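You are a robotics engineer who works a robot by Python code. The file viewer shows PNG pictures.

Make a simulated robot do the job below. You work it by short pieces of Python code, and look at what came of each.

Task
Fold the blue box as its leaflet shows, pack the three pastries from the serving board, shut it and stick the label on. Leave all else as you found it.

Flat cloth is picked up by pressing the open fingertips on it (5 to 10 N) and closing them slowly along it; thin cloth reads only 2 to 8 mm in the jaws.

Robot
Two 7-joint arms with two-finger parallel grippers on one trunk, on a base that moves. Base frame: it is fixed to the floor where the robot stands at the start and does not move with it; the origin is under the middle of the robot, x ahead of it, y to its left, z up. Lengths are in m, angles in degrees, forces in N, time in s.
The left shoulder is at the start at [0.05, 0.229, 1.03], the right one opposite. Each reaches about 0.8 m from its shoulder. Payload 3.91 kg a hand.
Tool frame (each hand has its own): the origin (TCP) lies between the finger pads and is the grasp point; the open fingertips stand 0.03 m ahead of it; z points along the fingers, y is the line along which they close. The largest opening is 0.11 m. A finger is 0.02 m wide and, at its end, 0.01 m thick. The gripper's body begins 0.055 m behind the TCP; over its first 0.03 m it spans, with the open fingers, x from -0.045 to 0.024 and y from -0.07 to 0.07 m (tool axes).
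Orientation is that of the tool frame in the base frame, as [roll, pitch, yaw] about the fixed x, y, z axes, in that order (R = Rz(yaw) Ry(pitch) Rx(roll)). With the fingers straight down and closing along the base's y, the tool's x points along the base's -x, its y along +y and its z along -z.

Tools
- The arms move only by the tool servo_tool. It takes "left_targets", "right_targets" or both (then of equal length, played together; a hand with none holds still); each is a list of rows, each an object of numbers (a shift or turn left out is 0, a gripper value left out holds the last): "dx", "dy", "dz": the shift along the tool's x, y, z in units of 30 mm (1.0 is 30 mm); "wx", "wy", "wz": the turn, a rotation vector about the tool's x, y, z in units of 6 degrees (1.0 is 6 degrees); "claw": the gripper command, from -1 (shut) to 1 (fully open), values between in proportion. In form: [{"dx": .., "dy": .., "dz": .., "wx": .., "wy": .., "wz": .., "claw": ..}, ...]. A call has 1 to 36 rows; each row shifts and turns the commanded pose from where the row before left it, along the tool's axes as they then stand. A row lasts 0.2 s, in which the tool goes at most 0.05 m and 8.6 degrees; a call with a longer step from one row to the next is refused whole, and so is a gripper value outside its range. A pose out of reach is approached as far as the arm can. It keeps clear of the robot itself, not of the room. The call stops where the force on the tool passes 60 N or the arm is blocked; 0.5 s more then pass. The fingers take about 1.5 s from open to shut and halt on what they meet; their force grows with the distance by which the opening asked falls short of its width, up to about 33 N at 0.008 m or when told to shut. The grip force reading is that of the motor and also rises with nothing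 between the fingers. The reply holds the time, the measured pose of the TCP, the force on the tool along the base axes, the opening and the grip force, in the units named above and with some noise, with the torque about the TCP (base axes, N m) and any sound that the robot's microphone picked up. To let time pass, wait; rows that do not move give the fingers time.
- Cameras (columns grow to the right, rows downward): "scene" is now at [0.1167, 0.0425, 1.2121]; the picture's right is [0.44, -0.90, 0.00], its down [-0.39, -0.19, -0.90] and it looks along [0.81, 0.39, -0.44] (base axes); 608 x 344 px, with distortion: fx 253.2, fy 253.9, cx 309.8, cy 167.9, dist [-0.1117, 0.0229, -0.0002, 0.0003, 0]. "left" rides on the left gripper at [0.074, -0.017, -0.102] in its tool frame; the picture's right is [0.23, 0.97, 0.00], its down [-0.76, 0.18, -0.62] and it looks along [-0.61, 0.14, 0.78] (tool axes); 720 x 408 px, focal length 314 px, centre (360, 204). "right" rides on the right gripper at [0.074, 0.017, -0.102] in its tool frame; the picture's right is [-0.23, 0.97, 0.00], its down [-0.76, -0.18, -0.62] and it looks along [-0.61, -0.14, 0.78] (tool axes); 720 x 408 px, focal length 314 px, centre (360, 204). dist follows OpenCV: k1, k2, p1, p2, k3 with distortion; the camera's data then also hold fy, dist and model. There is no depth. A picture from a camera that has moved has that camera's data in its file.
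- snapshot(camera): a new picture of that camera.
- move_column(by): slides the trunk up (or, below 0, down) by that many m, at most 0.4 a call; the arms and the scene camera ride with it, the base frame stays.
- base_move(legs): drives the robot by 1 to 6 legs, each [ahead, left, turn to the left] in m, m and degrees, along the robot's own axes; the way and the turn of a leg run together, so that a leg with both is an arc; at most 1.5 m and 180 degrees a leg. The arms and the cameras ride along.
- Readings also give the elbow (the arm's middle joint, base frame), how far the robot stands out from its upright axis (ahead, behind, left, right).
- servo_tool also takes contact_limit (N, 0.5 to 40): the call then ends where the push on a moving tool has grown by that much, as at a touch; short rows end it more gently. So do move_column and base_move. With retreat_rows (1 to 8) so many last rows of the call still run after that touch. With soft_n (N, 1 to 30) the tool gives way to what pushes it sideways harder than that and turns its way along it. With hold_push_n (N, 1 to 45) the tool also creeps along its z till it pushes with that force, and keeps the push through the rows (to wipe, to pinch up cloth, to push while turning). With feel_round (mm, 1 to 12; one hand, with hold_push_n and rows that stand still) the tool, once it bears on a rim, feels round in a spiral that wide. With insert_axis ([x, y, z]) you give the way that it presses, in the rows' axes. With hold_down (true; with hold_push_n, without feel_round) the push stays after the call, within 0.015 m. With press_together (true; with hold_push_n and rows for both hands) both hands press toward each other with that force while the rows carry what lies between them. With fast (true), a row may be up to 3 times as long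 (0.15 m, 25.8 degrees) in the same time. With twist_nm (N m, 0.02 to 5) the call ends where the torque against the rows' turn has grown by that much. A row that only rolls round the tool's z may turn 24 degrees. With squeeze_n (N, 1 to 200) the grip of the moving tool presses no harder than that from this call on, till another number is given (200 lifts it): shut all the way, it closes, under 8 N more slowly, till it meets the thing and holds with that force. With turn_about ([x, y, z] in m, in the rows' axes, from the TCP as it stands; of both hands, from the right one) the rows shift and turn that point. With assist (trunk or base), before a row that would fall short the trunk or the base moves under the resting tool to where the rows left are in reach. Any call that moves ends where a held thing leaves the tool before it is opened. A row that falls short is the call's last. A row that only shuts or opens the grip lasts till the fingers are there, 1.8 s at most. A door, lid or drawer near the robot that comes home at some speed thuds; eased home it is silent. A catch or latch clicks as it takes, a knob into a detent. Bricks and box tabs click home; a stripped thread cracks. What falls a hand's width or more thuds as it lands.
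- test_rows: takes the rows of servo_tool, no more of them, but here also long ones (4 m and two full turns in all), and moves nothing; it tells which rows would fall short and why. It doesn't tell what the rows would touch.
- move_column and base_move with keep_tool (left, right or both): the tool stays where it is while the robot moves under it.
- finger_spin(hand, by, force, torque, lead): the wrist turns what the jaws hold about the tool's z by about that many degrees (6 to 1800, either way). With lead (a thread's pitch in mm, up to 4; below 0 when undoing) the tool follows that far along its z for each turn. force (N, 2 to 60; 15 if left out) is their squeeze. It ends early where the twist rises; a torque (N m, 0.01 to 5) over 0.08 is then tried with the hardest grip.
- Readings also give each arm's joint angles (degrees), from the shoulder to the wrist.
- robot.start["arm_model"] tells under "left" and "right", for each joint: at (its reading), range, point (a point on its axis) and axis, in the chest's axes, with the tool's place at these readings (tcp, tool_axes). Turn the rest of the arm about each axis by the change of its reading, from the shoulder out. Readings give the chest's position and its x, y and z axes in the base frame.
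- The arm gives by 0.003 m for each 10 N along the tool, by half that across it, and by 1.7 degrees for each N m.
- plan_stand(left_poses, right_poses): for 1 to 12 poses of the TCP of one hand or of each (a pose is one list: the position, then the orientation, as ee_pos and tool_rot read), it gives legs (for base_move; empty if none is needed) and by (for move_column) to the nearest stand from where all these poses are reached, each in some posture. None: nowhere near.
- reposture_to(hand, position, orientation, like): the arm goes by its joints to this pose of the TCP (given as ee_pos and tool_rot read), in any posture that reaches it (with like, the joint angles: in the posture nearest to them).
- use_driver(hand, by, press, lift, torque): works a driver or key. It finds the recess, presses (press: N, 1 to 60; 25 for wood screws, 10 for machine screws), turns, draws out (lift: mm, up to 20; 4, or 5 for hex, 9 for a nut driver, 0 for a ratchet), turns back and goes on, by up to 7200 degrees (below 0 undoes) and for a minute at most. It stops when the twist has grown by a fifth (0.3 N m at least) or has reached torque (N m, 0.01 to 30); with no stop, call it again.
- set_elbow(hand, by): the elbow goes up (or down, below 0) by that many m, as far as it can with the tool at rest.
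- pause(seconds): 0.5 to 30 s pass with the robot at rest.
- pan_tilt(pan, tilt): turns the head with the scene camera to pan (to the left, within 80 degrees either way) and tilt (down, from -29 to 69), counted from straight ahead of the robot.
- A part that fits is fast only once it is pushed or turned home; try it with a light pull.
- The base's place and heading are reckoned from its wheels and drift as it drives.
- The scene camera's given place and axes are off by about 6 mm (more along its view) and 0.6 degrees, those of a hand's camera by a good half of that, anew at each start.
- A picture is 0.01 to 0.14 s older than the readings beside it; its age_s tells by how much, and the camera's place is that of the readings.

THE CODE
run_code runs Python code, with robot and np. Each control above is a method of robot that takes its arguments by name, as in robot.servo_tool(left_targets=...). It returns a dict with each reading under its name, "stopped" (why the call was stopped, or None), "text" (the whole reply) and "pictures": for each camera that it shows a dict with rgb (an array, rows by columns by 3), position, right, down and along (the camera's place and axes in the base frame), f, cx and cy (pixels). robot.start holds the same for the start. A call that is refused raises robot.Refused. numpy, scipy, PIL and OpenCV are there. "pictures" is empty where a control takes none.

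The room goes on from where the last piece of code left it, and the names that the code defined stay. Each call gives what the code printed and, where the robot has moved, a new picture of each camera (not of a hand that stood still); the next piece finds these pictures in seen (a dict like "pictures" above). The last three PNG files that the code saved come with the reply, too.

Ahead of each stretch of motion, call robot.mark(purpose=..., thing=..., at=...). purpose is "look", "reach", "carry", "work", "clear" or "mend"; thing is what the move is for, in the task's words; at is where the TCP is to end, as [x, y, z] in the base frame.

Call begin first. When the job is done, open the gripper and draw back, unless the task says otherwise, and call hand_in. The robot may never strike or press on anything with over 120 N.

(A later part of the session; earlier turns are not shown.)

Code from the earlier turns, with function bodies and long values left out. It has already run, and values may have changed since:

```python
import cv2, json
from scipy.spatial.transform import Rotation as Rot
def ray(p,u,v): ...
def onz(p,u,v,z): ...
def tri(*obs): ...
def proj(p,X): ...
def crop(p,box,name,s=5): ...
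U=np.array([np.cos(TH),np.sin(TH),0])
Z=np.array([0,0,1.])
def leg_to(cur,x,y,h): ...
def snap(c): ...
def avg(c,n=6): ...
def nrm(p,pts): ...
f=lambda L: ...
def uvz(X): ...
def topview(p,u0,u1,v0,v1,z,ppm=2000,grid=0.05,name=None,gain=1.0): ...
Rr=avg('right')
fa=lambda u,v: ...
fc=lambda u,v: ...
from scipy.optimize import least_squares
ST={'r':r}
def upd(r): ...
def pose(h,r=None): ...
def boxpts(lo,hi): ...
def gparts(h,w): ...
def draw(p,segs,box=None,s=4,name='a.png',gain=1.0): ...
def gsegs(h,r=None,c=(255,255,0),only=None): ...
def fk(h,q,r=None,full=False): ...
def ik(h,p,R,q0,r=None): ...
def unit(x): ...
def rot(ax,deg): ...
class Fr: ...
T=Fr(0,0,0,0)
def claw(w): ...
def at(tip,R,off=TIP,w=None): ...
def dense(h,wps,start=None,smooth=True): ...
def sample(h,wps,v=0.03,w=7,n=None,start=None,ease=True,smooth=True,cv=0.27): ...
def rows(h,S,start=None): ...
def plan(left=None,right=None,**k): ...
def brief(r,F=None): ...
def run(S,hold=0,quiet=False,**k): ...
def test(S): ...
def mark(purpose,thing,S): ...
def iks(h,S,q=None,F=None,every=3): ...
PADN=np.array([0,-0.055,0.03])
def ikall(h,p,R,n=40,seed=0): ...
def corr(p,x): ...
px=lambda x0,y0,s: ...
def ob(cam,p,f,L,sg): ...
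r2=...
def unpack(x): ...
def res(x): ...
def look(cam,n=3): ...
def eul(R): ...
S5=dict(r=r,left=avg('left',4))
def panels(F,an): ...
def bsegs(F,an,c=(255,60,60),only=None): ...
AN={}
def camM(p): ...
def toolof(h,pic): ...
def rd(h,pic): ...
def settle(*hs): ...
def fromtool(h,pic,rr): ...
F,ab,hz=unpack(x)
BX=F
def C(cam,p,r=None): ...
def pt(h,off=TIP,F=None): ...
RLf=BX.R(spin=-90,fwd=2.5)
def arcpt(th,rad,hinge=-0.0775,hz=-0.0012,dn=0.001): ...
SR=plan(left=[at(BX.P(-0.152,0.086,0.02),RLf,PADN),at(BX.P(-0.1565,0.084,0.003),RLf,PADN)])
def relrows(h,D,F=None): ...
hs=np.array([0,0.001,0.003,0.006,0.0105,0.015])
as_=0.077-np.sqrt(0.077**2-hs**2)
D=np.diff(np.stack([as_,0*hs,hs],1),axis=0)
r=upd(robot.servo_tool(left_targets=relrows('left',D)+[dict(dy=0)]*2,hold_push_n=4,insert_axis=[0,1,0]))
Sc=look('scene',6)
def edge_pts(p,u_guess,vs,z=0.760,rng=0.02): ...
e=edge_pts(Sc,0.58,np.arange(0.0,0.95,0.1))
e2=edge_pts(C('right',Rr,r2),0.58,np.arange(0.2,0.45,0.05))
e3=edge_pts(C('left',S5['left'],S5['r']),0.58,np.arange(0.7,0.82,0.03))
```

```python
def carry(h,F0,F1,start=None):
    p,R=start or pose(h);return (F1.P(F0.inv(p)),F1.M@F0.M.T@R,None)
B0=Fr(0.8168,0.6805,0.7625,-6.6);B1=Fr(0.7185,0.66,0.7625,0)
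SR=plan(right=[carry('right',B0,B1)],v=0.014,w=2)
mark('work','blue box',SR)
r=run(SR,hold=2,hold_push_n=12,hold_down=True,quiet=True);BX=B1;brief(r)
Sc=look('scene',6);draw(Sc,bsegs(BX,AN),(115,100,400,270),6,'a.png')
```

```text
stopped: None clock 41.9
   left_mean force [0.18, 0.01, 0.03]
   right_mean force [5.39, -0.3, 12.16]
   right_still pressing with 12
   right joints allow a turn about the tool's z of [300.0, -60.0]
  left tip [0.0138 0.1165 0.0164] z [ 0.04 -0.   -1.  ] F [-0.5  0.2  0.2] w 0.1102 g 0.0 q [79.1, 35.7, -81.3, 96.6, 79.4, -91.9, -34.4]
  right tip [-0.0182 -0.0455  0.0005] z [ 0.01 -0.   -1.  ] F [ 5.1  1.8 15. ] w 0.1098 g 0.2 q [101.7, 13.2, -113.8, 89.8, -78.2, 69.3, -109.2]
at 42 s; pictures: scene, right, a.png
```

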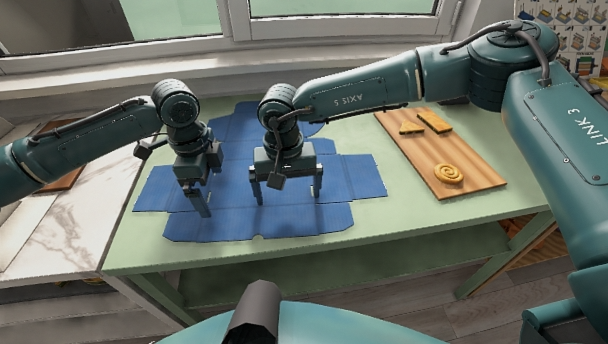

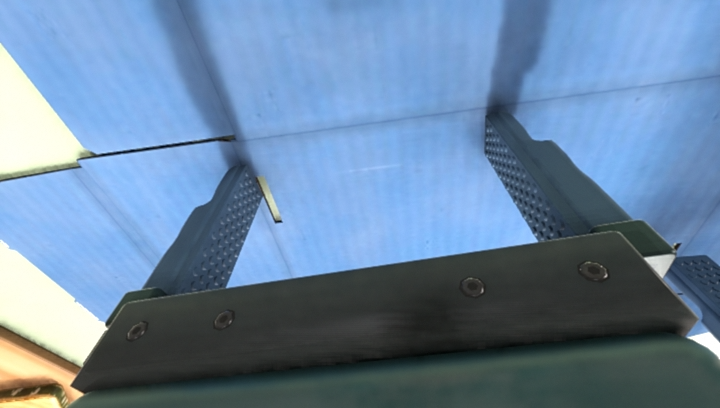

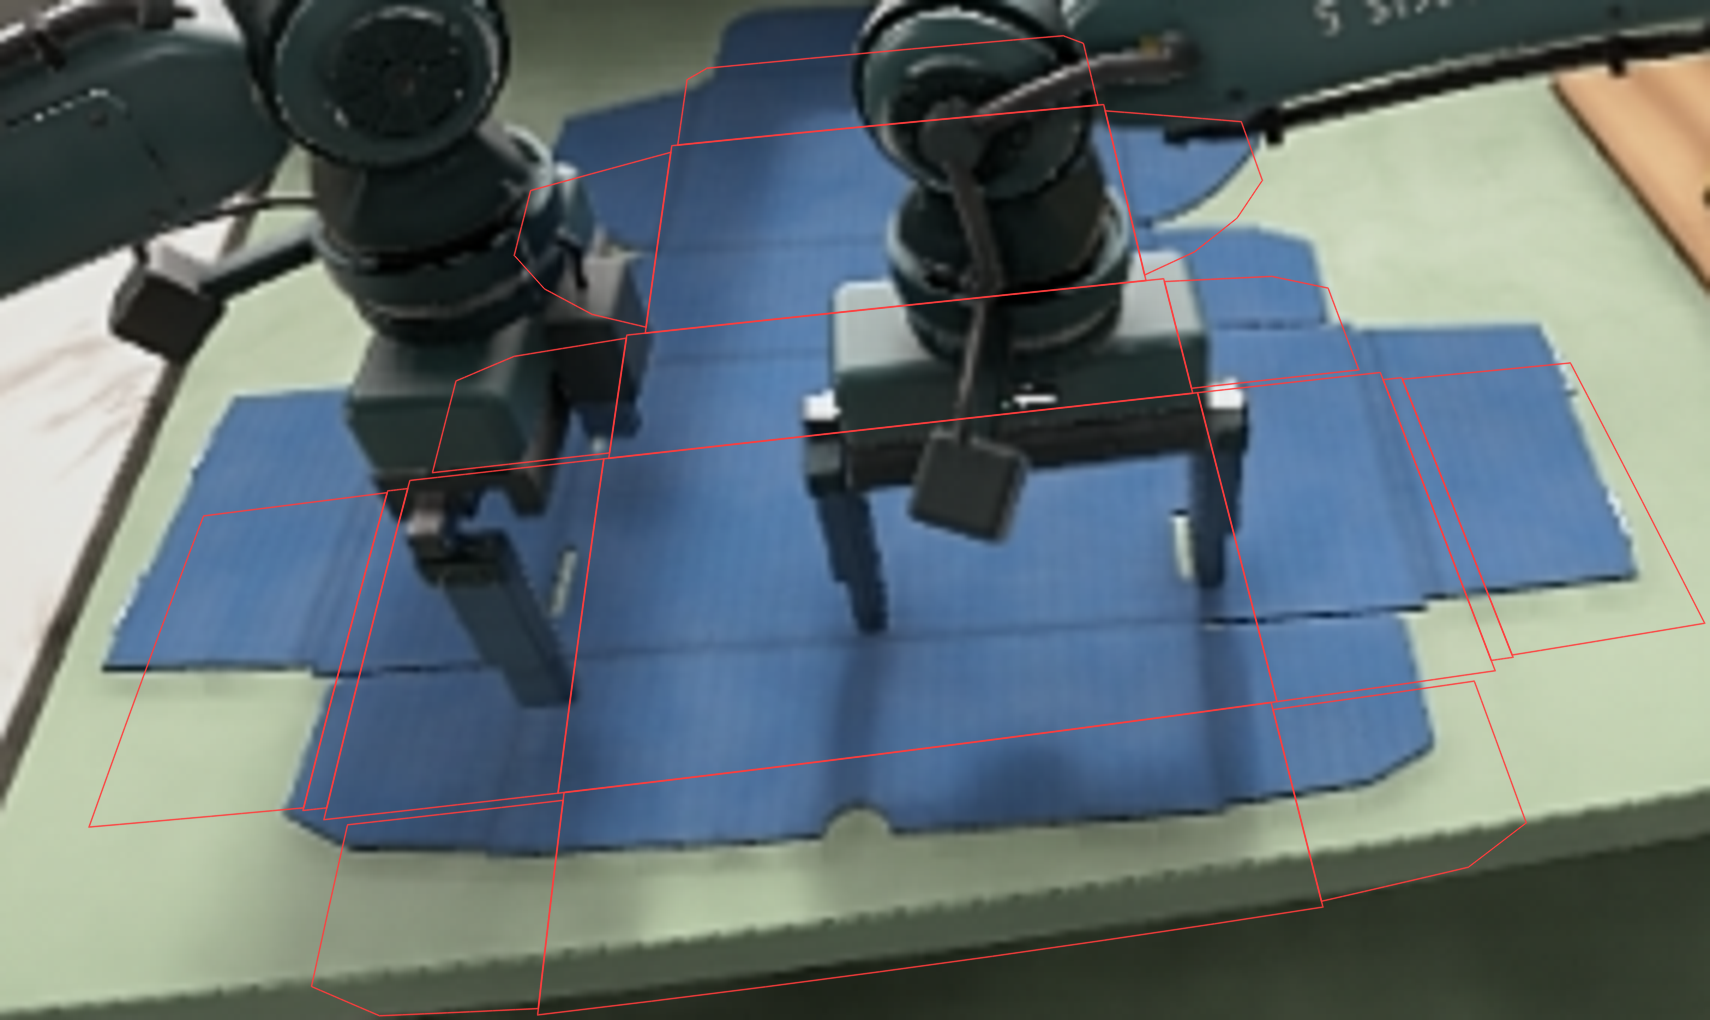

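```python
def fitflat(obs,F0):
    def f(y):
        F=Fr(y[0],y[1],0.7625,y[2]);return np.concatenate([proj(p,F.P(*X))[0]-uv for p,X,uv in obs])
    s=least_squares(f,[F0.u,F0.v,F0.ang],x_scale=[.01,.01,1]);print(s.x,np.sqrt(np.mean(s.fun**2)));return Fr(s.x[0],s.x[1],0.7625,s.x[2])
fp=lambda k,s:(ab[k][0],s*ab[k][1],0)
g=px(115,100,6)
BX=fitflat([(Sc,fp(k,s),g(u,v)) for k,s,u,v in [('if',1,104,665),('if',-1,1637,573),('ib',1,234,398),('ib',-1,1540,324),('e1',1,286,812),('e1',-1,1435,743),('s2',1,556,616),('s1',1,571,549),('n',1,823,833),('n',-1,893,829),('b1',-1,1312,242)]],BX)
print(pt('right'),pt('left',PADN),T.inv(BX.P(-0.1545,0.09,0)))
print(r['text'])
```

```text
[ 0.7672  0.6705 -4.3233] 0.31094912279483683
[-0.0624 -0.0609  0.0005] [-0.0976  0.1043  0.014 ] [0.6199 0.7719 0.7625]
clock: 41.9
left_ee_pos: [0.928, 0.5257, 0.8089]
left_tool_rot: [177.5, 0.0, 67.2]
left_ft_force: [-0.4, 0.3, 0.2]
left_mean force: [0.18, 0.01, 0.03]
left_torque: [0.0, 0.0, 0.02]
left_width: 0.1102
left_grasp_force: 0.0
left_joint angles: [79.1, 35.7, -81.3, 96.6, 79.4, -91.9, -34.4]
left_elbow: [0.84, 0.8176, 0.9841]
right_ee_pos: [0.8505, 0.38, 0.793]
right_tool_rot: [-180.0, 0.4, 162.8]
right_ft_force: [5.4, 0.2, 15.0]
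right_mean force: [5.39, -0.3, 12.16]
right_still pressing with: 12
right_torque: [-0.07, -0.01, -0.03]
right_width: 0.1098
right_grasp_force: 0.2
right_joint angles: [101.7, 13.2, -113.8, 89.8, -78.2, 69.3, -109.2]
right_elbow: [0.6674, 0.1653, 1.0831]
right joints allow a turn about the tool's z of: [300.0, -60.0]
trunk travel left (down, up): [-0.25, 0.253]
robot x, y, heading: [0.4227, 0.5421, -18.3]
stands out: [0.554, 0.295, 0.459, 0.347]
chest position: [0.4225, 0.5431, 1.0302]
chest axes: [[0.9483, -0.3174, 0.0006], [0.3174, 0.9483, -0.0002], [-0.0006, 0.0004, 1.0]]
head pan, tilt: [-8.1, 43.9]
at 42 s; pictures: none, as the robot has not moved
```

```python
RL2=BX.R(spin=-90,fwd=22)
def relp(h,d,F=None):
    p,R=pose(h);return (p+(F or BX).M@np.array(d,float),R,None)
Rh=BX.R(yaw=2)
SR=plan(right=[relp('right',(0.012,0.002,0.012)),at(BX.P(0.025,-0.046,0.012),Rh),at(BX.P(0.04,-0.044,0.006),Rh)],
        left=[at(T.P(0.575,0.762,0.78),BX.R(spin=-90,fwd=15),PADN),at(T.P(0.559,0.762,0.7405),RL2,PADN)])
test(SR);iks('left',SR['left'])
```

```text
every row is in reach
0 [ 79.  37. -81. 102.  79. -92. -31.] err 0.0 0.0 elbow [0.56 1.04 0.98]
3 [ 78.  42. -82. 129.  68. -93.  -8.] err 0.0 0.0 elbow [0.54 1.06 0.98]
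5 [ 72.  43. -88. 137.  52. -92.  -1.] err 0.0 0.0 elbow [0.53 1.06 0.96]
at 42 s; pictures: scene
```

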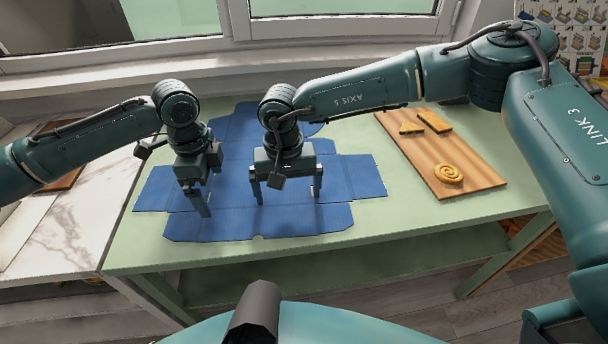

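```python
SR=plan(right=[relp('right',(0.008,0.002,0.014)),at(BX.P(0.025,-0.046,0.013),Rh),at(BX.P(0.04,-0.044,0.007),Rh)],
        left=[at(T.P(0.575,0.762,0.782),BX.R(spin=-90,fwd=15),PADN),at(T.P(0.559,0.762,0.7405),RL2,PADN)],v=0.022,w=5)
mark('mend','blue box',SR['right'])
r=run(SR);print(pt('left',PADN,T))
r=upd(robot.servo_tool(right_targets=[dict(dz=0.07)]*6,contact_limit=4));print(r['stopped'],pt('right'))
p,R=pose('right')
SR=plan(right=[(p-0.108*U,R,None)],v=0.014)
mark('work','blue box',SR)
r=run(SR,hold=2,hold_push_n=14,hold_down=True,quiet=True);BX=Fr(BX.u-0.054,BX.v,0.7625,BX.ang);brief(r)
Sc=look('scene',6);draw(Sc,bsegs(BX,AN),(115,100,400,280),6,'a.png')
```

```text
stopped: None clock 44.3
   left joints allow a turn about the tool's z of [200.0, -200.0]
   right joints allow a turn about the tool's z of [310.0, -40.0]
  left tip [-0.1657  0.0755 -0.0023] z [ 0.38 -0.   -0.93] F [ 0.3  0.3 -1. ] w 0.1102 g 0.1 q [73.3, 43.6, -89.1, 137.4, 51.9, -91.5, -0.2]
  right tip [ 0.0369 -0.0465  0.0014] z [-0.01 -0.   -1.  ] F [-1.4 -0.5  4.1] w 0.11 g 0.1 q [95.0, 2.6, -110.4, 56.3, -73.9, 76.5, -128.5]
[0.5568 0.762  0.7395]
stopped in row 3 (right hand): the force on the tool changed by as much as was asked; the commanded pose now lies on the row's line, as far along as the tool got [ 0.0368 -0.0462  0.0015]
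stopped: None clock 47.7
   left_mean force [0.14, 0.21, 0.36]
   right_mean force [4.88, -2.16, 13.53]
   right_still pressing with 14
   right joints allow a turn about the tool's z of [290.0, -60.0]
  left tip [-0.1119  0.0796 -0.0023] z [ 0.37 -0.   -0.93] F [-0.4 -0.3  0.4] w 0.1102 g 0.0 q [73.3, 43.6, -89.1, 137.4, 52.0, -91.5, -0.2]
  right tip [-0.0139 -0.0496  0.0012] z [ 0.  0. -1.] F [ 6.  -0.8 12.8] w 0.1097 g 0.0 q [100.5, 12.5, -111.8, 89.8, -79.3, 70.8, -105.6]
at 48 s; pictures: scene, right, left, a.png
```

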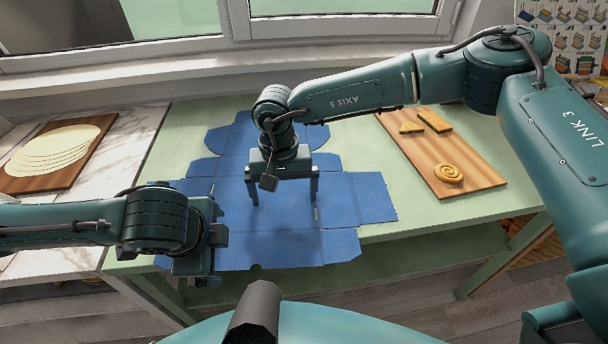

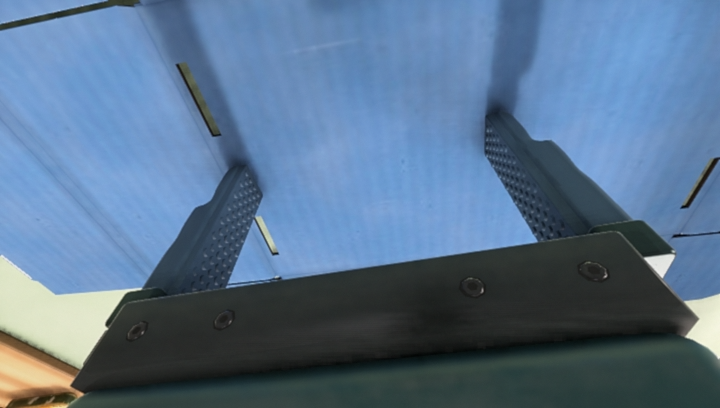

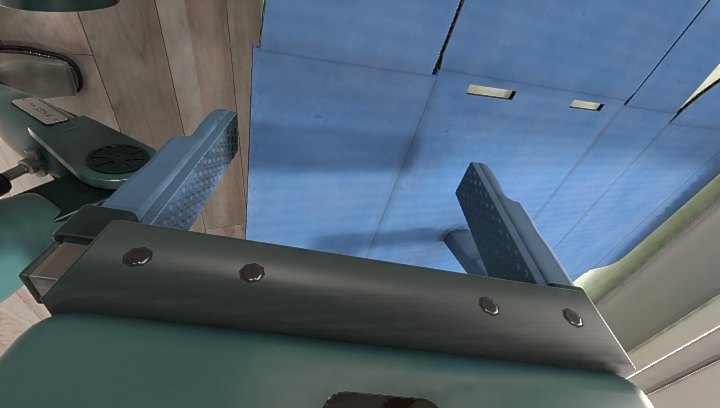

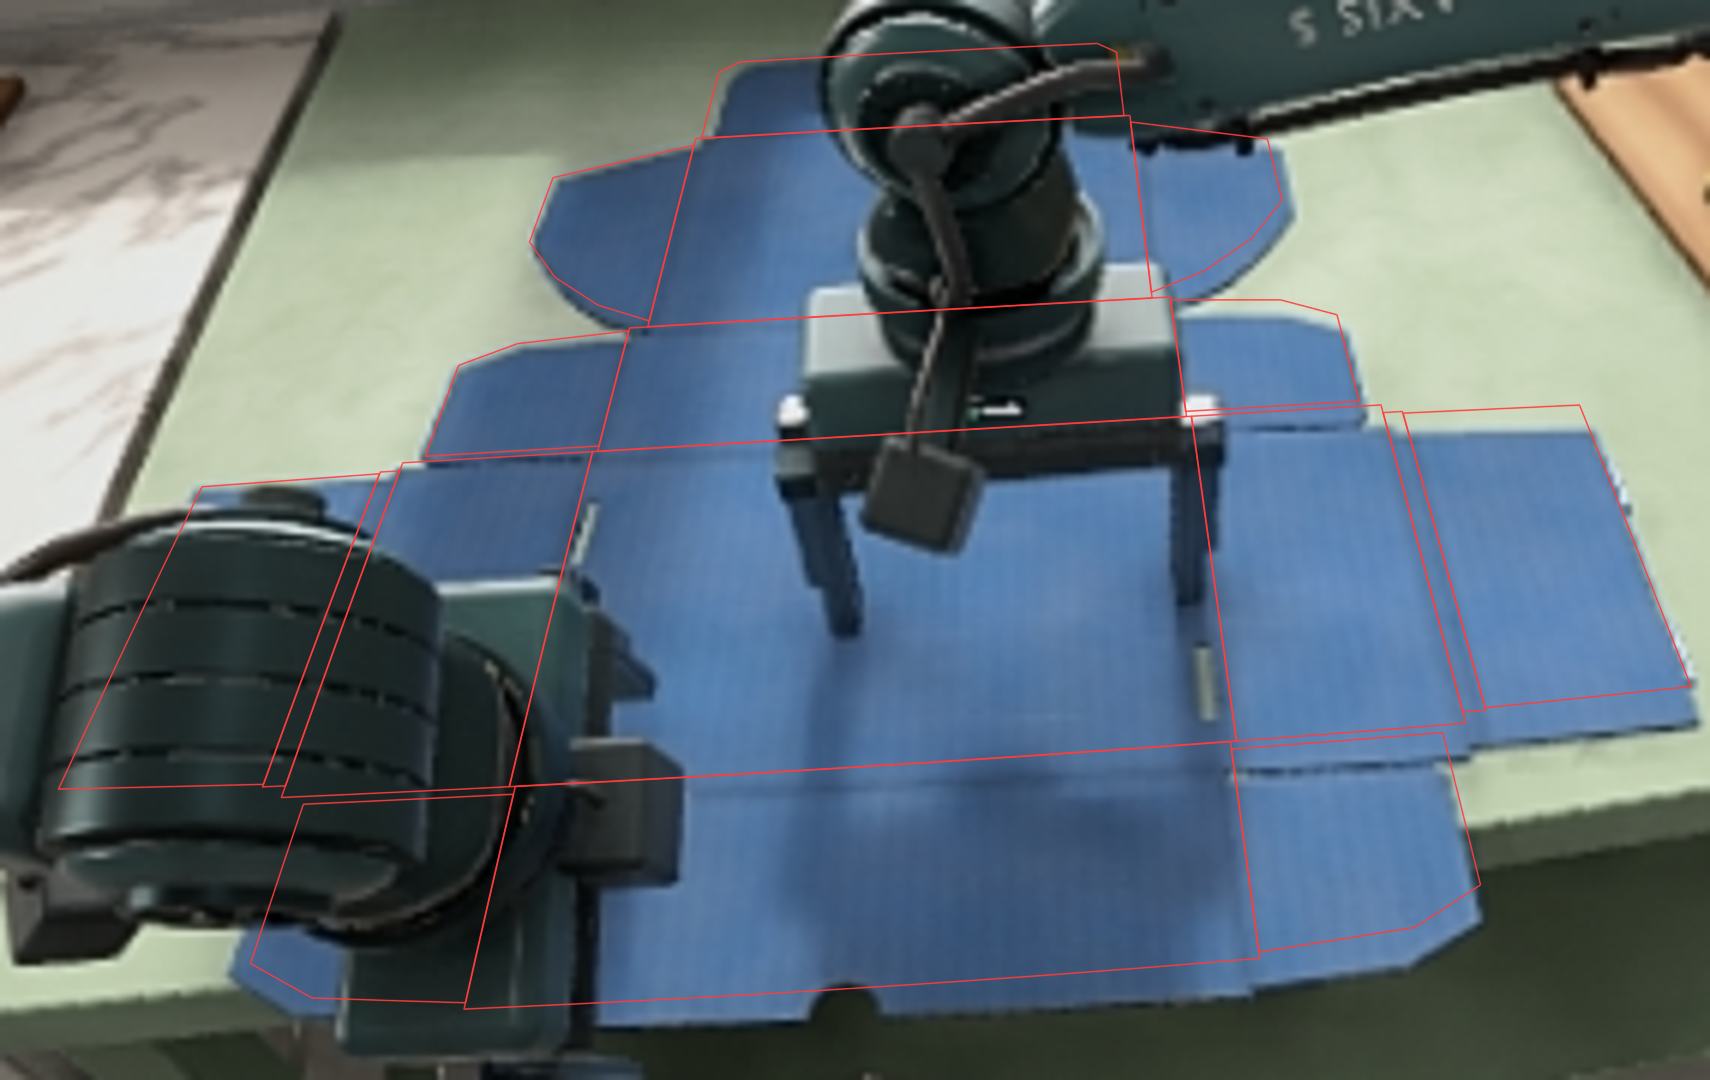

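```python
g=px(115,100,6)
BX=fitflat([(Sc,fp(k,s),g(u,v)) for k,s,u,v in [('if',-1,1699,720),('ib',1,196,491),('ib',-1,1592,431),('e1',1,228,972),('e1',-1,1483,921),('s2',-1,1209,720),('s1',-1,1203,646),('n',1,808,1019),('n',-1,881,1014),('b1',-1,1347,333),('d1',1,531,244),('d1',-1,1295,214)]],BX)
def cmd(h):
    p,R=pose(h);r=ST['r'];f=np.array(r.get(h+'_mean force',r[h+'_ft_force']))
    if np.linalg.norm(f)<2.0: return p,R
    return p-R@((R.T@f)*[0.00017,0.00017,0.00036]),R
_rows=rows
def rows(h,S,start=None): return _rows(h,S,start or cmd(h))
print(pt('left',PADN),pt('right'),BX.inv(T.P(0.584,0.76,0.76)))
b_=0.082;RL2=BX.R(spin=-90,fwd=22)
def wallpt(th,rad,hinge=-0.0775,t=0.0013):
    x_=np.radians(th);return hinge-rad*np.cos(x_)-t*np.sin(x_),-0.0013+rad*np.sin(x_)-t*np.cos(x_)
W_=[at(BX.P(a_,b_,h_),RL2,PADN) for a_,h_ in [(-0.147,-0.018),(-0.142,0.002),(-0.130,0.020),(-0.108,0.039),wallpt(90,0.052),wallpt(112,0.052)]]
SR=plan(left=W_,v=0.012)
mark('work','blue box, front wall',SR)
r=run(SR,hold=4);print(pt('left',PADN),np.array(r['left_mean force'])@BX.M)
```

```text
[ 0.7055  0.6722 -5.5507] 0.40098083283845537
[-0.1568  0.075  -0.0228] [-0.0051 -0.0509  0.0012] [-0.1294  0.0756 -0.0025]
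stopped: None clock 51.2
   left_mean force [-3.73, 0.79, 3.43]
   right_mean force [3.78, -2.11, 14.52]
   right_still pressing with 14
   left joints allow a turn about the tool's z of [160.0, -200.0]
  left tip [-0.0091  0.0804  0.0703] z [ 0.37 -0.01 -0.93] F [-4.3 -0.2  4. ] w 0.1102 g 0.0 q [82.3, 40.6, -79.8, 119.3, 67.0, -90.5, -17.8]
  right tip [-0.0045 -0.0506 -0.0006] z [ 0.  0. -1.] F [ 4.4 -0.3 15.3] w 0.11 g 0.1 q [100.5, 12.6, -111.9, 89.9, -79.3, 70.8, -105.1]
[-0.0602  0.0806  0.05  ] [-3.7453 -0.7139  3.43  ]
at 51 s; pictures: scene, left
```

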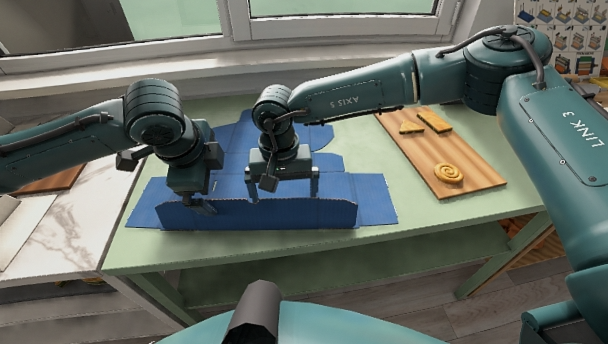

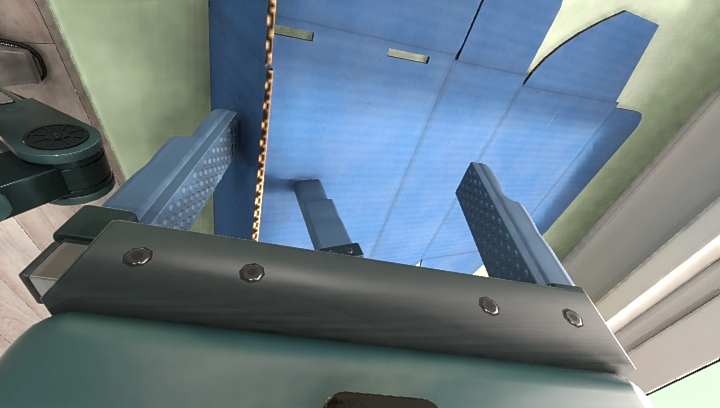

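```python
L=look('left');draw(L,bsegs(BX,dict(front=111)),(160,0,720,300),3,'b.png')
a_,h_=wallpt(86,0.054)
SR=plan(left=[at(BX.P(a_,b_,h_),RL2,PADN)],v=0.01)
mark('work','blue box, front wall',SR)
r=run(SR,hold=4);print(pt('left',PADN),np.array(r['left_mean force'])@BX.M)
L=look('left');draw(L,bsegs(BX,dict(front=86)),(160,0,720,300),3,'a.png')
```

```text
stopped: None clock 52.7
   left_mean force [-1.88, 0.35, -1.1]
   right_mean force [3.26, -2.18, 14.68]
   right_still pressing with 14
   left joints allow a turn about the tool's z of [160.0, -200.0]
  left tip [-0.0313  0.083   0.0711] z [ 0.38  0.01 -0.93] F [-2.6 -0.7 -1.4] w 0.1102 g 0.0 q [82.3, 41.8, -79.8, 124.5, 66.4, -92.6, -14.1]
  right tip [-0.0045 -0.0506 -0.0006] z [ 0.  0. -1.] F [ 4.9 -0.8 15.3] w 0.11 g 0.0 q [100.5, 12.6, -111.8, 89.9, -79.2, 70.8, -105.1]
[-0.0823  0.0829  0.0503] [-1.8691 -0.4043 -1.1   ]
at 53 s; pictures: scene, left, b.png, a.png
```

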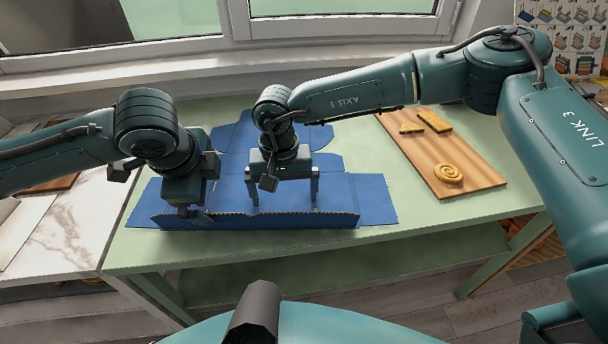

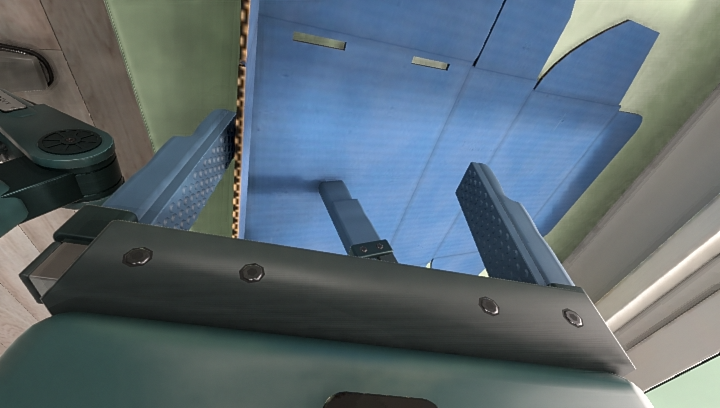

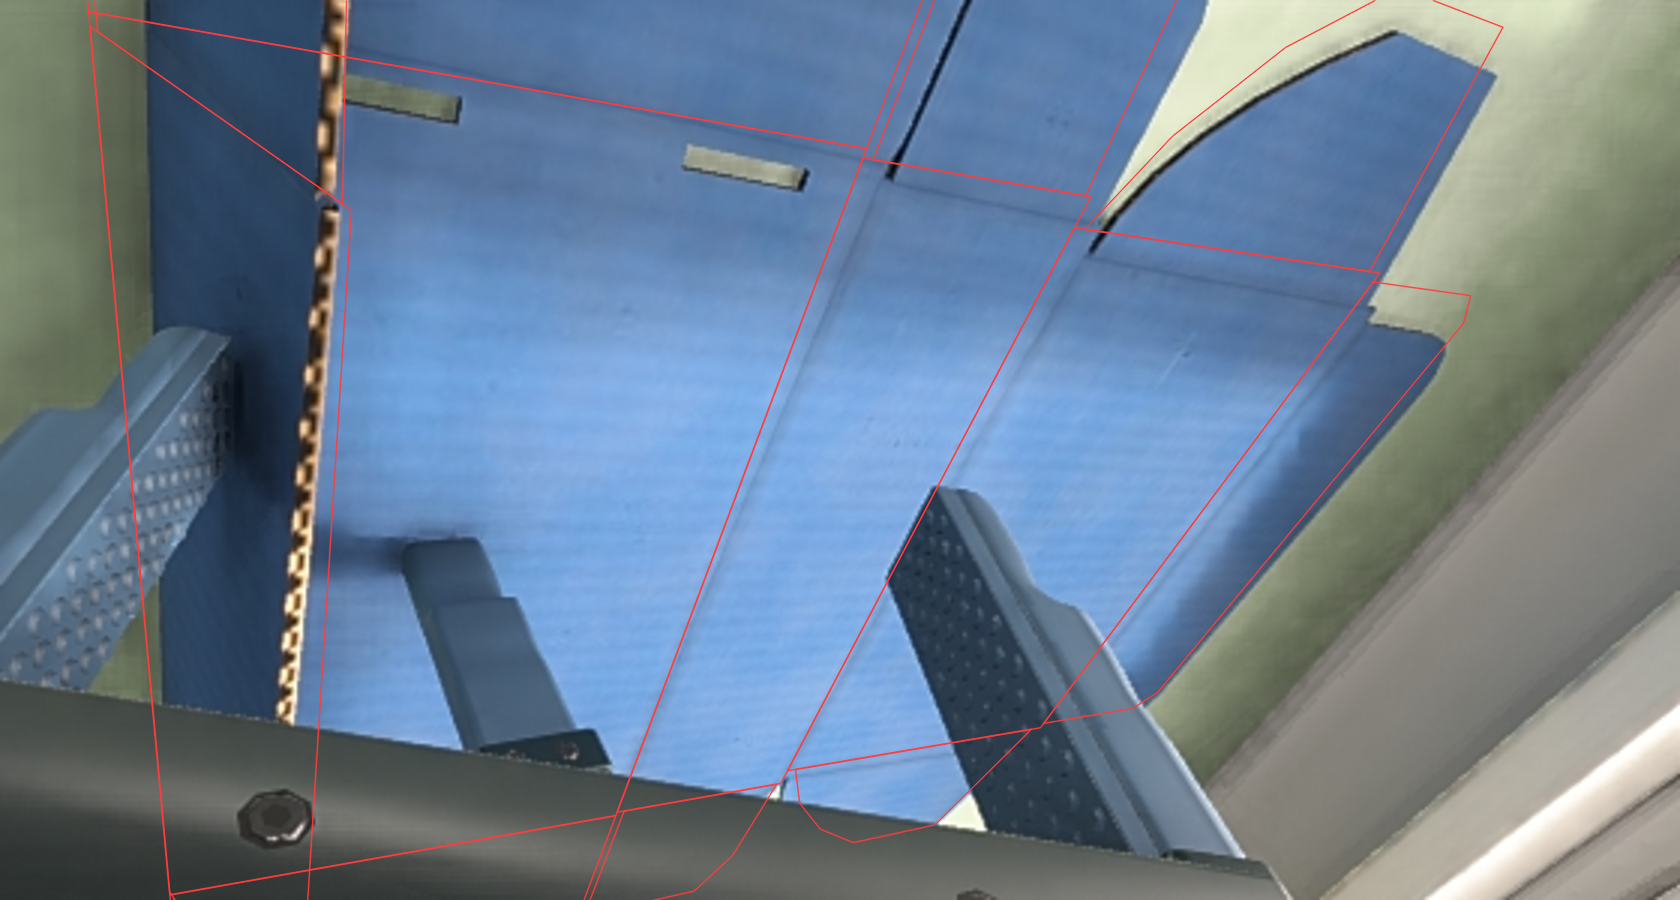

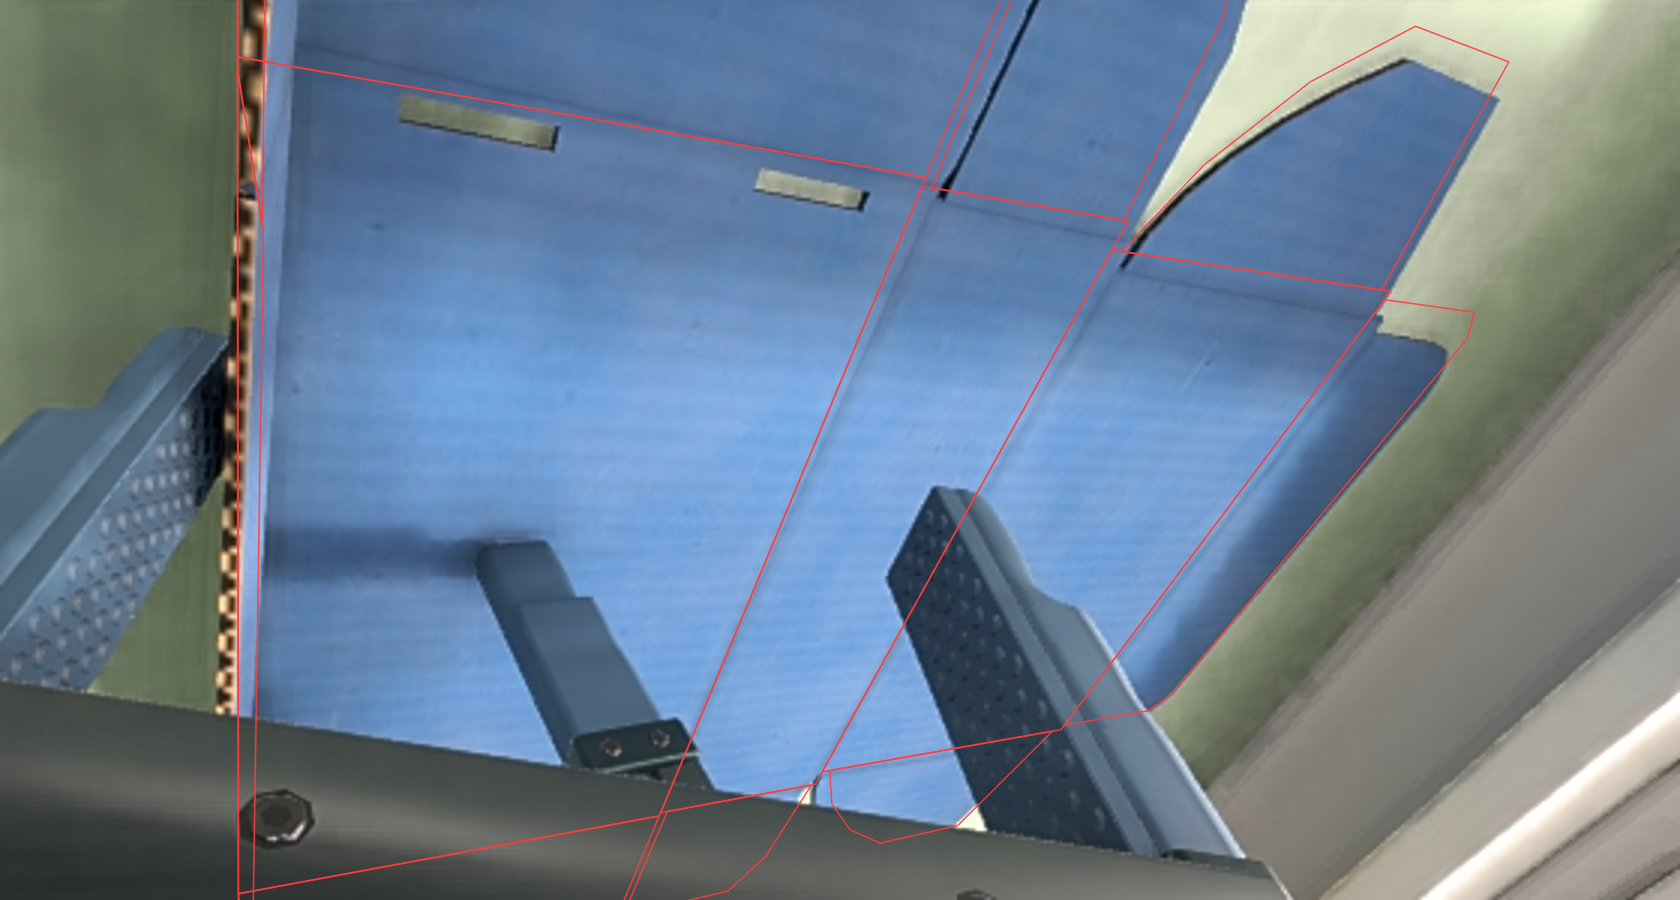

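```python
def fitgen(obs,F0,an,free,pose_free=True,verbose=True):
    # obs: (pic, panel or None, flat(a,b[,h]), uv) ; points are given in flat-blank coordinates
    def f(y):
        F=Fr(y[0],y[1],0.7625,y[2]) if pose_free else F0;a2=dict(an,**dict(zip(free,y[3:])));R_=[]
        for p,pn,X,uv in obs: R_+=list(proj(p,onpanel(F,a2,pn,X))[0]-uv)
        return np.array(R_+[(y[0]-F0.u)*10,(y[1]-F0.v)*10,(y[2]-F0.ang)*.02])
    s=least_squares(f,[F0.u,F0.v,F0.ang]+[an.get(k,0) for k in free],x_scale=[.01,.01,1]+[3]*len(free))
    a2=dict(an,**{k:float(round(v,1)) for k,v in zip(free,s.x[3:])})
    if verbose: print(s.x[:3],{k:a2[k] for k in free},'rms',np.sqrt(np.mean(s.fun**2)).round(2))
    return Fr(s.x[0],s.x[1],0.7625,s.x[2]) if pose_free else F0,a2
FLAT={k:v for k,v in panels(T,{}).items()};FLAT={k:T.inv(v) for k,v in FLAT.items()}
def pframe(F,an,pn):
    X=panels(F,an)[pn];Y=FLAT[pn];R=Rot.align_vectors(X-X.mean(0),Y-Y.mean(0))[0].as_matrix();return R,X.mean(0)-R@Y.mean(0)
def onpanel(F,an,pn,X):
    X=np.array(list(X)+[0]*(3-len(X)),float)
    if pn is None: return F.P(X)
    R,t=pframe(F,an,pn);return R@X+t
g=px(160,0,3);f2=lambda k,s:(ab[k][0],s*ab[k][1])
obs=[(L,None,f2('s2',1),g(401,108)),(L,None,f2('s1',1),g(557,139)),(L,None,f2('s3',1),g(756,179)),(L,None,f2('s4',1),g(866,202)),(L,None,f2('B',1),g(941,199)),(L,None,f2('d1',1),g(1408,59)),(L,None,f2('d2',1),g(1499,99)),(L,None,f2('lh',1),g(1122,268)),
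(L,'front',(-0.1545,0.118,0),g(257,199))]
BX,AN=fitgen(obs,BX,dict(front=80),['front'])
print(pt('left',PADN),pt('right'))
for a_,h_ in ((-0.0602,0.050),): print(BX.inv(Fr(0.7055,0.6722,0.7625,-5.55).P(a_,0.0806,h_)))
```

```text
[ 0.7092  0.6718 -7.4793] {'front': 79.8} rms 0.79
[-0.0887  0.0801  0.0503] [-0.0066 -0.0507 -0.0006]
[-0.0666  0.0785  0.05  ]
at 53 s; pictures: none, as the robot has not moved
```

```python
robot.mark(purpose='work',thing='blue box',at=[float(v) for v in pose('right')[0]])
r=upd(robot.servo_tool(right_targets=[dict(claw=1)]*4,hold_push_n=28,hold_down=True))
RL2=BX.R(spin=-90,fwd=22);b_=0.079
SR=plan(left=[at(BX.P(a_,b_,h_),RL2,PADN) for a_,h_ in [wallpt(t,0.057) for t in (95,108,122,135)]],v=0.012)
mark('work','blue box, front wall',SR)
r=run(SR,hold=4);print(pt('left',PADN),np.array(r['left_mean force'])@BX.M)
Lmax=look('left');Smax=look('scene')
SR=plan(left=[at(BX.P(a_,b_,h_),RL2,PADN) for a_,h_ in [wallpt(t,0.057) for t in (120,104,86)]],v=0.012)
r=run(SR,hold=4);print(pt('left',PADN),np.array(r['left_mean force'])@BX.M)
L=look('left');draw(L,bsegs(BX,dict(front=88)),(160,0,720,300),3,'a.png');draw(Lmax,bsegs(BX,dict(front=135)),(160,0,720,300),3,'b.png')
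```

```text
stopped: None clock 55.8
   left_mean force [-1.1, 2.31, 2.98]
   right_mean force [0.7, -4.99, 26.96]
   right_still pressing with 28
   left joints allow a turn about the tool's z of [150.0, -160.0]
  left tip [0.0106 0.079  0.0621] z [ 0.38 -0.   -0.93] F [-2.3  1.4  2.9] w 0.1102 g 0.0 q [82.6, 38.5, -81.3, 113.5, 65.9, -87.6, -22.5]
  right tip [-0.0066 -0.0507 -0.0007] z [ 0.  0. -1.] F [ 2.3 -4.  27.8] w 0.11 g 0.0 q [100.5, 12.6, -111.7, 89.8, -79.2, 71.0, -105.2]
[-0.0404  0.0791  0.0414] [-1.964   1.6397  2.98  ]
stopped: None clock 57.7
   left_mean force [-0.88, 0.0, -0.29]
   right_mean force [0.25, -4.29, 27.03]
   right_still pressing with 28
   left joints allow a turn about the tool's z of [160.0, -200.0]
  left tip [-0.0308  0.078   0.0756] z [ 0.38  0.   -0.93] F [-1.3 -0.1 -0.5] w 0.1102 g 0.0 q [83.2, 41.3, -79.9, 122.8, 67.5, -91.5, -16.4]
  right tip [-0.0066 -0.0506 -0.0007] z [ 0.  0. -1.] F [ 3.1 -4.  26.3] w 0.11 g 0.2 q [100.5, 12.6, -111.7, 89.8, -79.2, 71.0, -105.2]
[-0.0817  0.0776  0.0548] [-0.7996 -0.3674 -0.29  ]
at 58 s; pictures: scene, left, a.png, b.png
```

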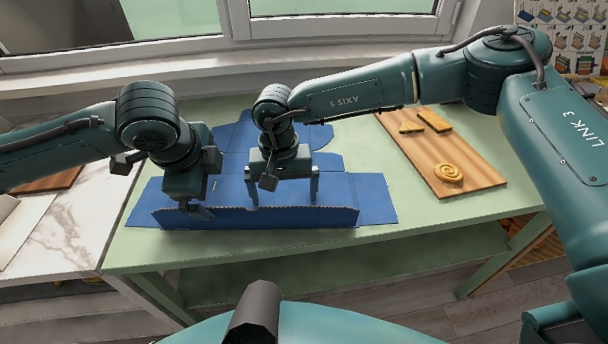

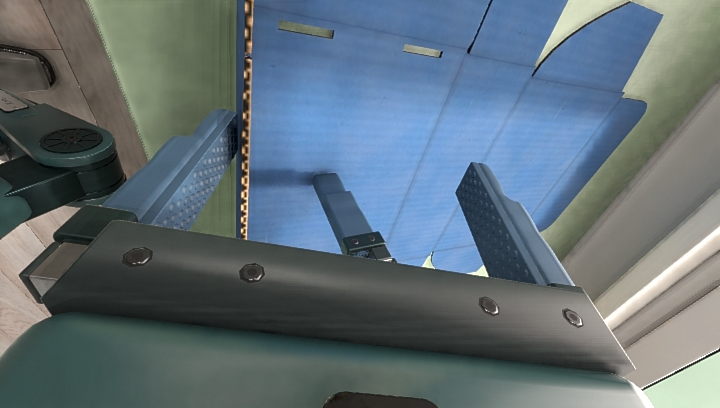

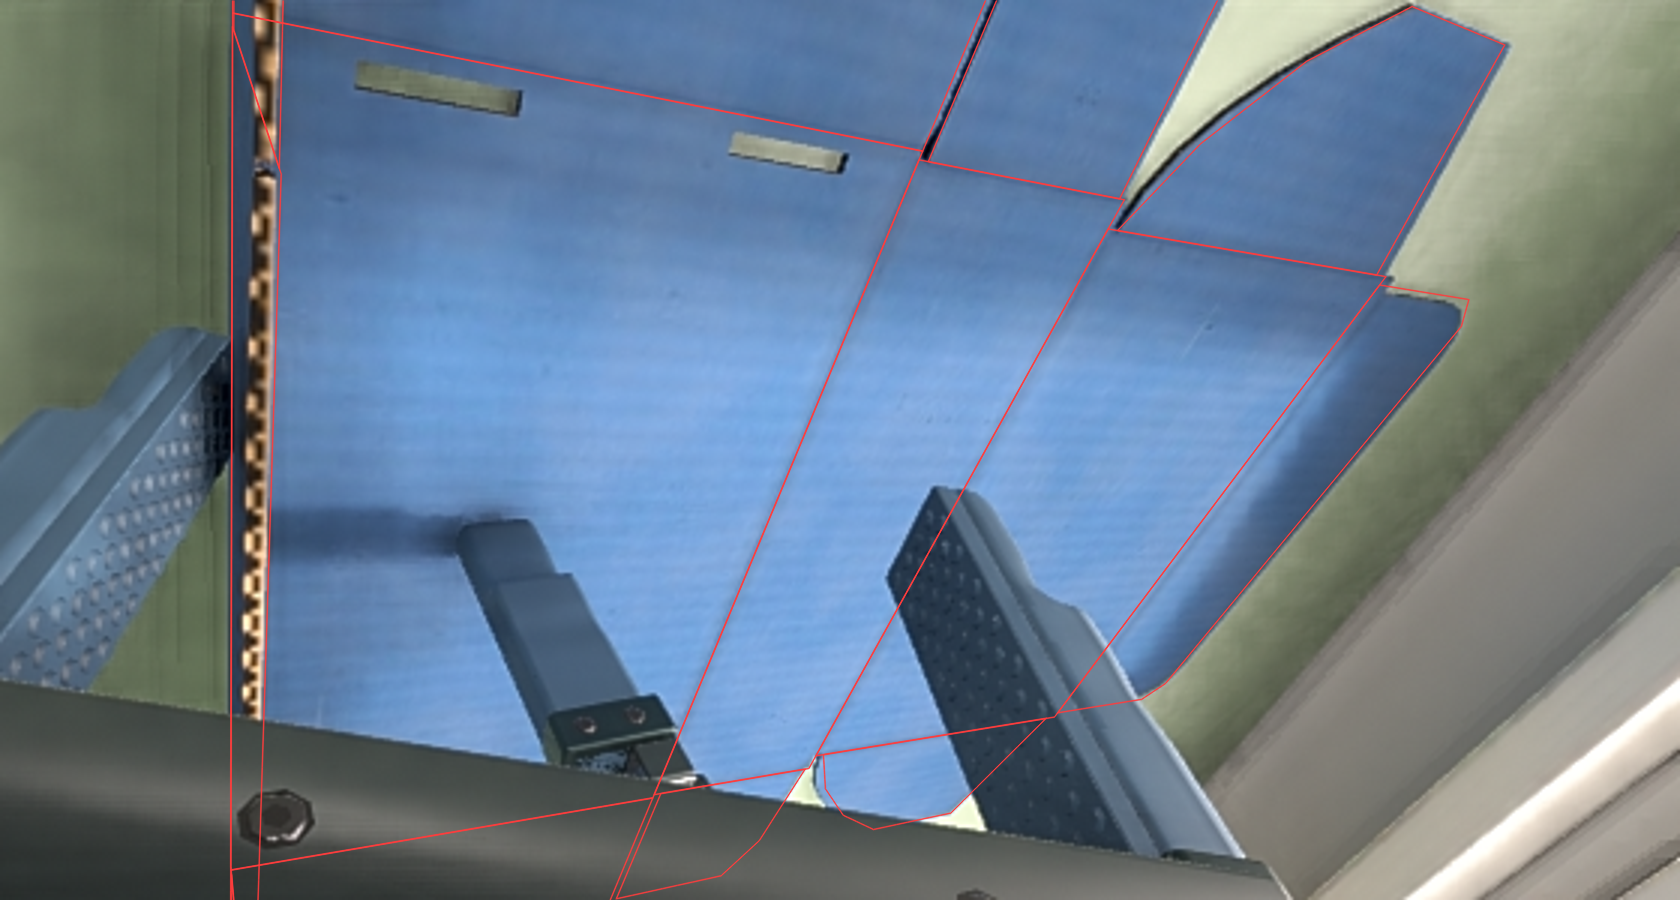

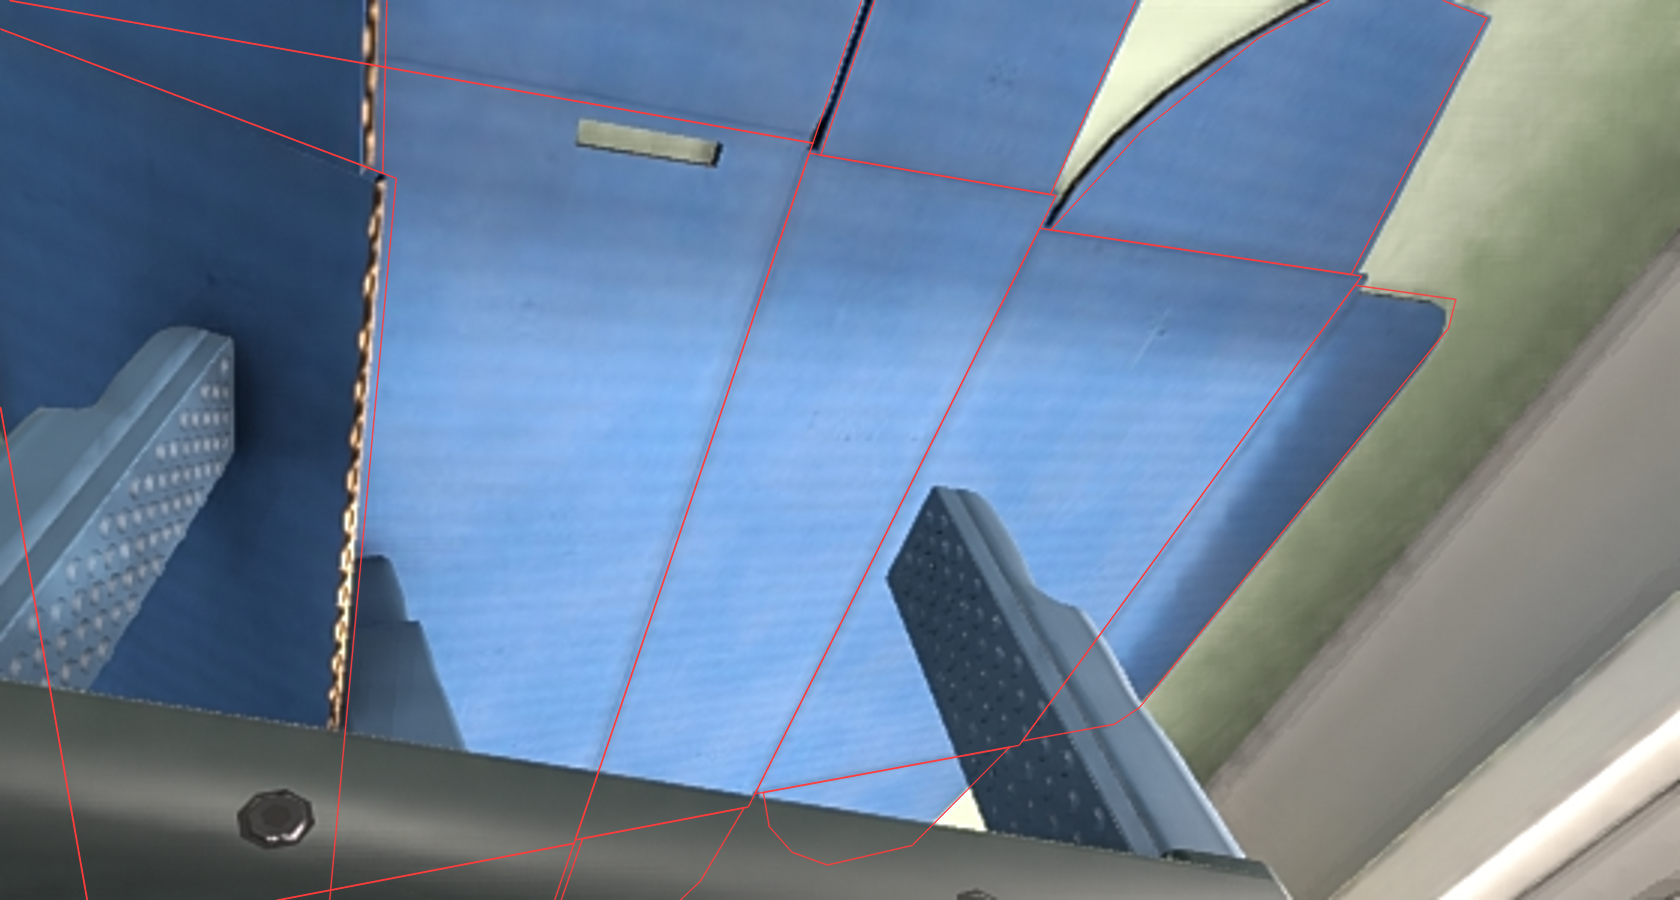

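```python
a_,h_=wallpt(76,0.068,t=0)
SR=plan(left=[(BX.P(a_,0.078,h_+0.004),BX.R(spin=-90,fwd=15),0.06)],v=0.02)
mark('reach','blue box, front wall',SR)
r=run(SR,hold=3)
L=look('left');Sc=look('scene',6);draw(L,bsegs(BX,dict(front=75)),(160,0,720,300),3,'a.png');draw(Sc,bsegs(BX,dict(front=75)),(115,100,400,280),6,'b.png')
```

```text
stopped: None clock 59.2
   left_mean force [0.38, -0.17, -0.09]
   right_mean force [0.08, -4.45, 27.42]
   right_still pressing with 28
   left joints allow a turn about the tool's z of [160.0, -190.0]
  left tip [-0.0857  0.078   0.0396] z [ 0.26 -0.   -0.97] F [0.2 0.2 0.8] w 0.0596 g 0.0 q [79.2, 43.4, -81.2, 129.0, 70.2, -92.7, -12.5]
  right tip [-0.0066 -0.0506 -0.0007] z [ 0.  0. -1.] F [ 2.1 -5.1 27.5] w 0.11 g 0.1 q [100.5, 12.6, -111.7, 89.8, -79.2, 71.0, -105.2]
at 59 s; pictures: scene, left, a.png, b.png
```

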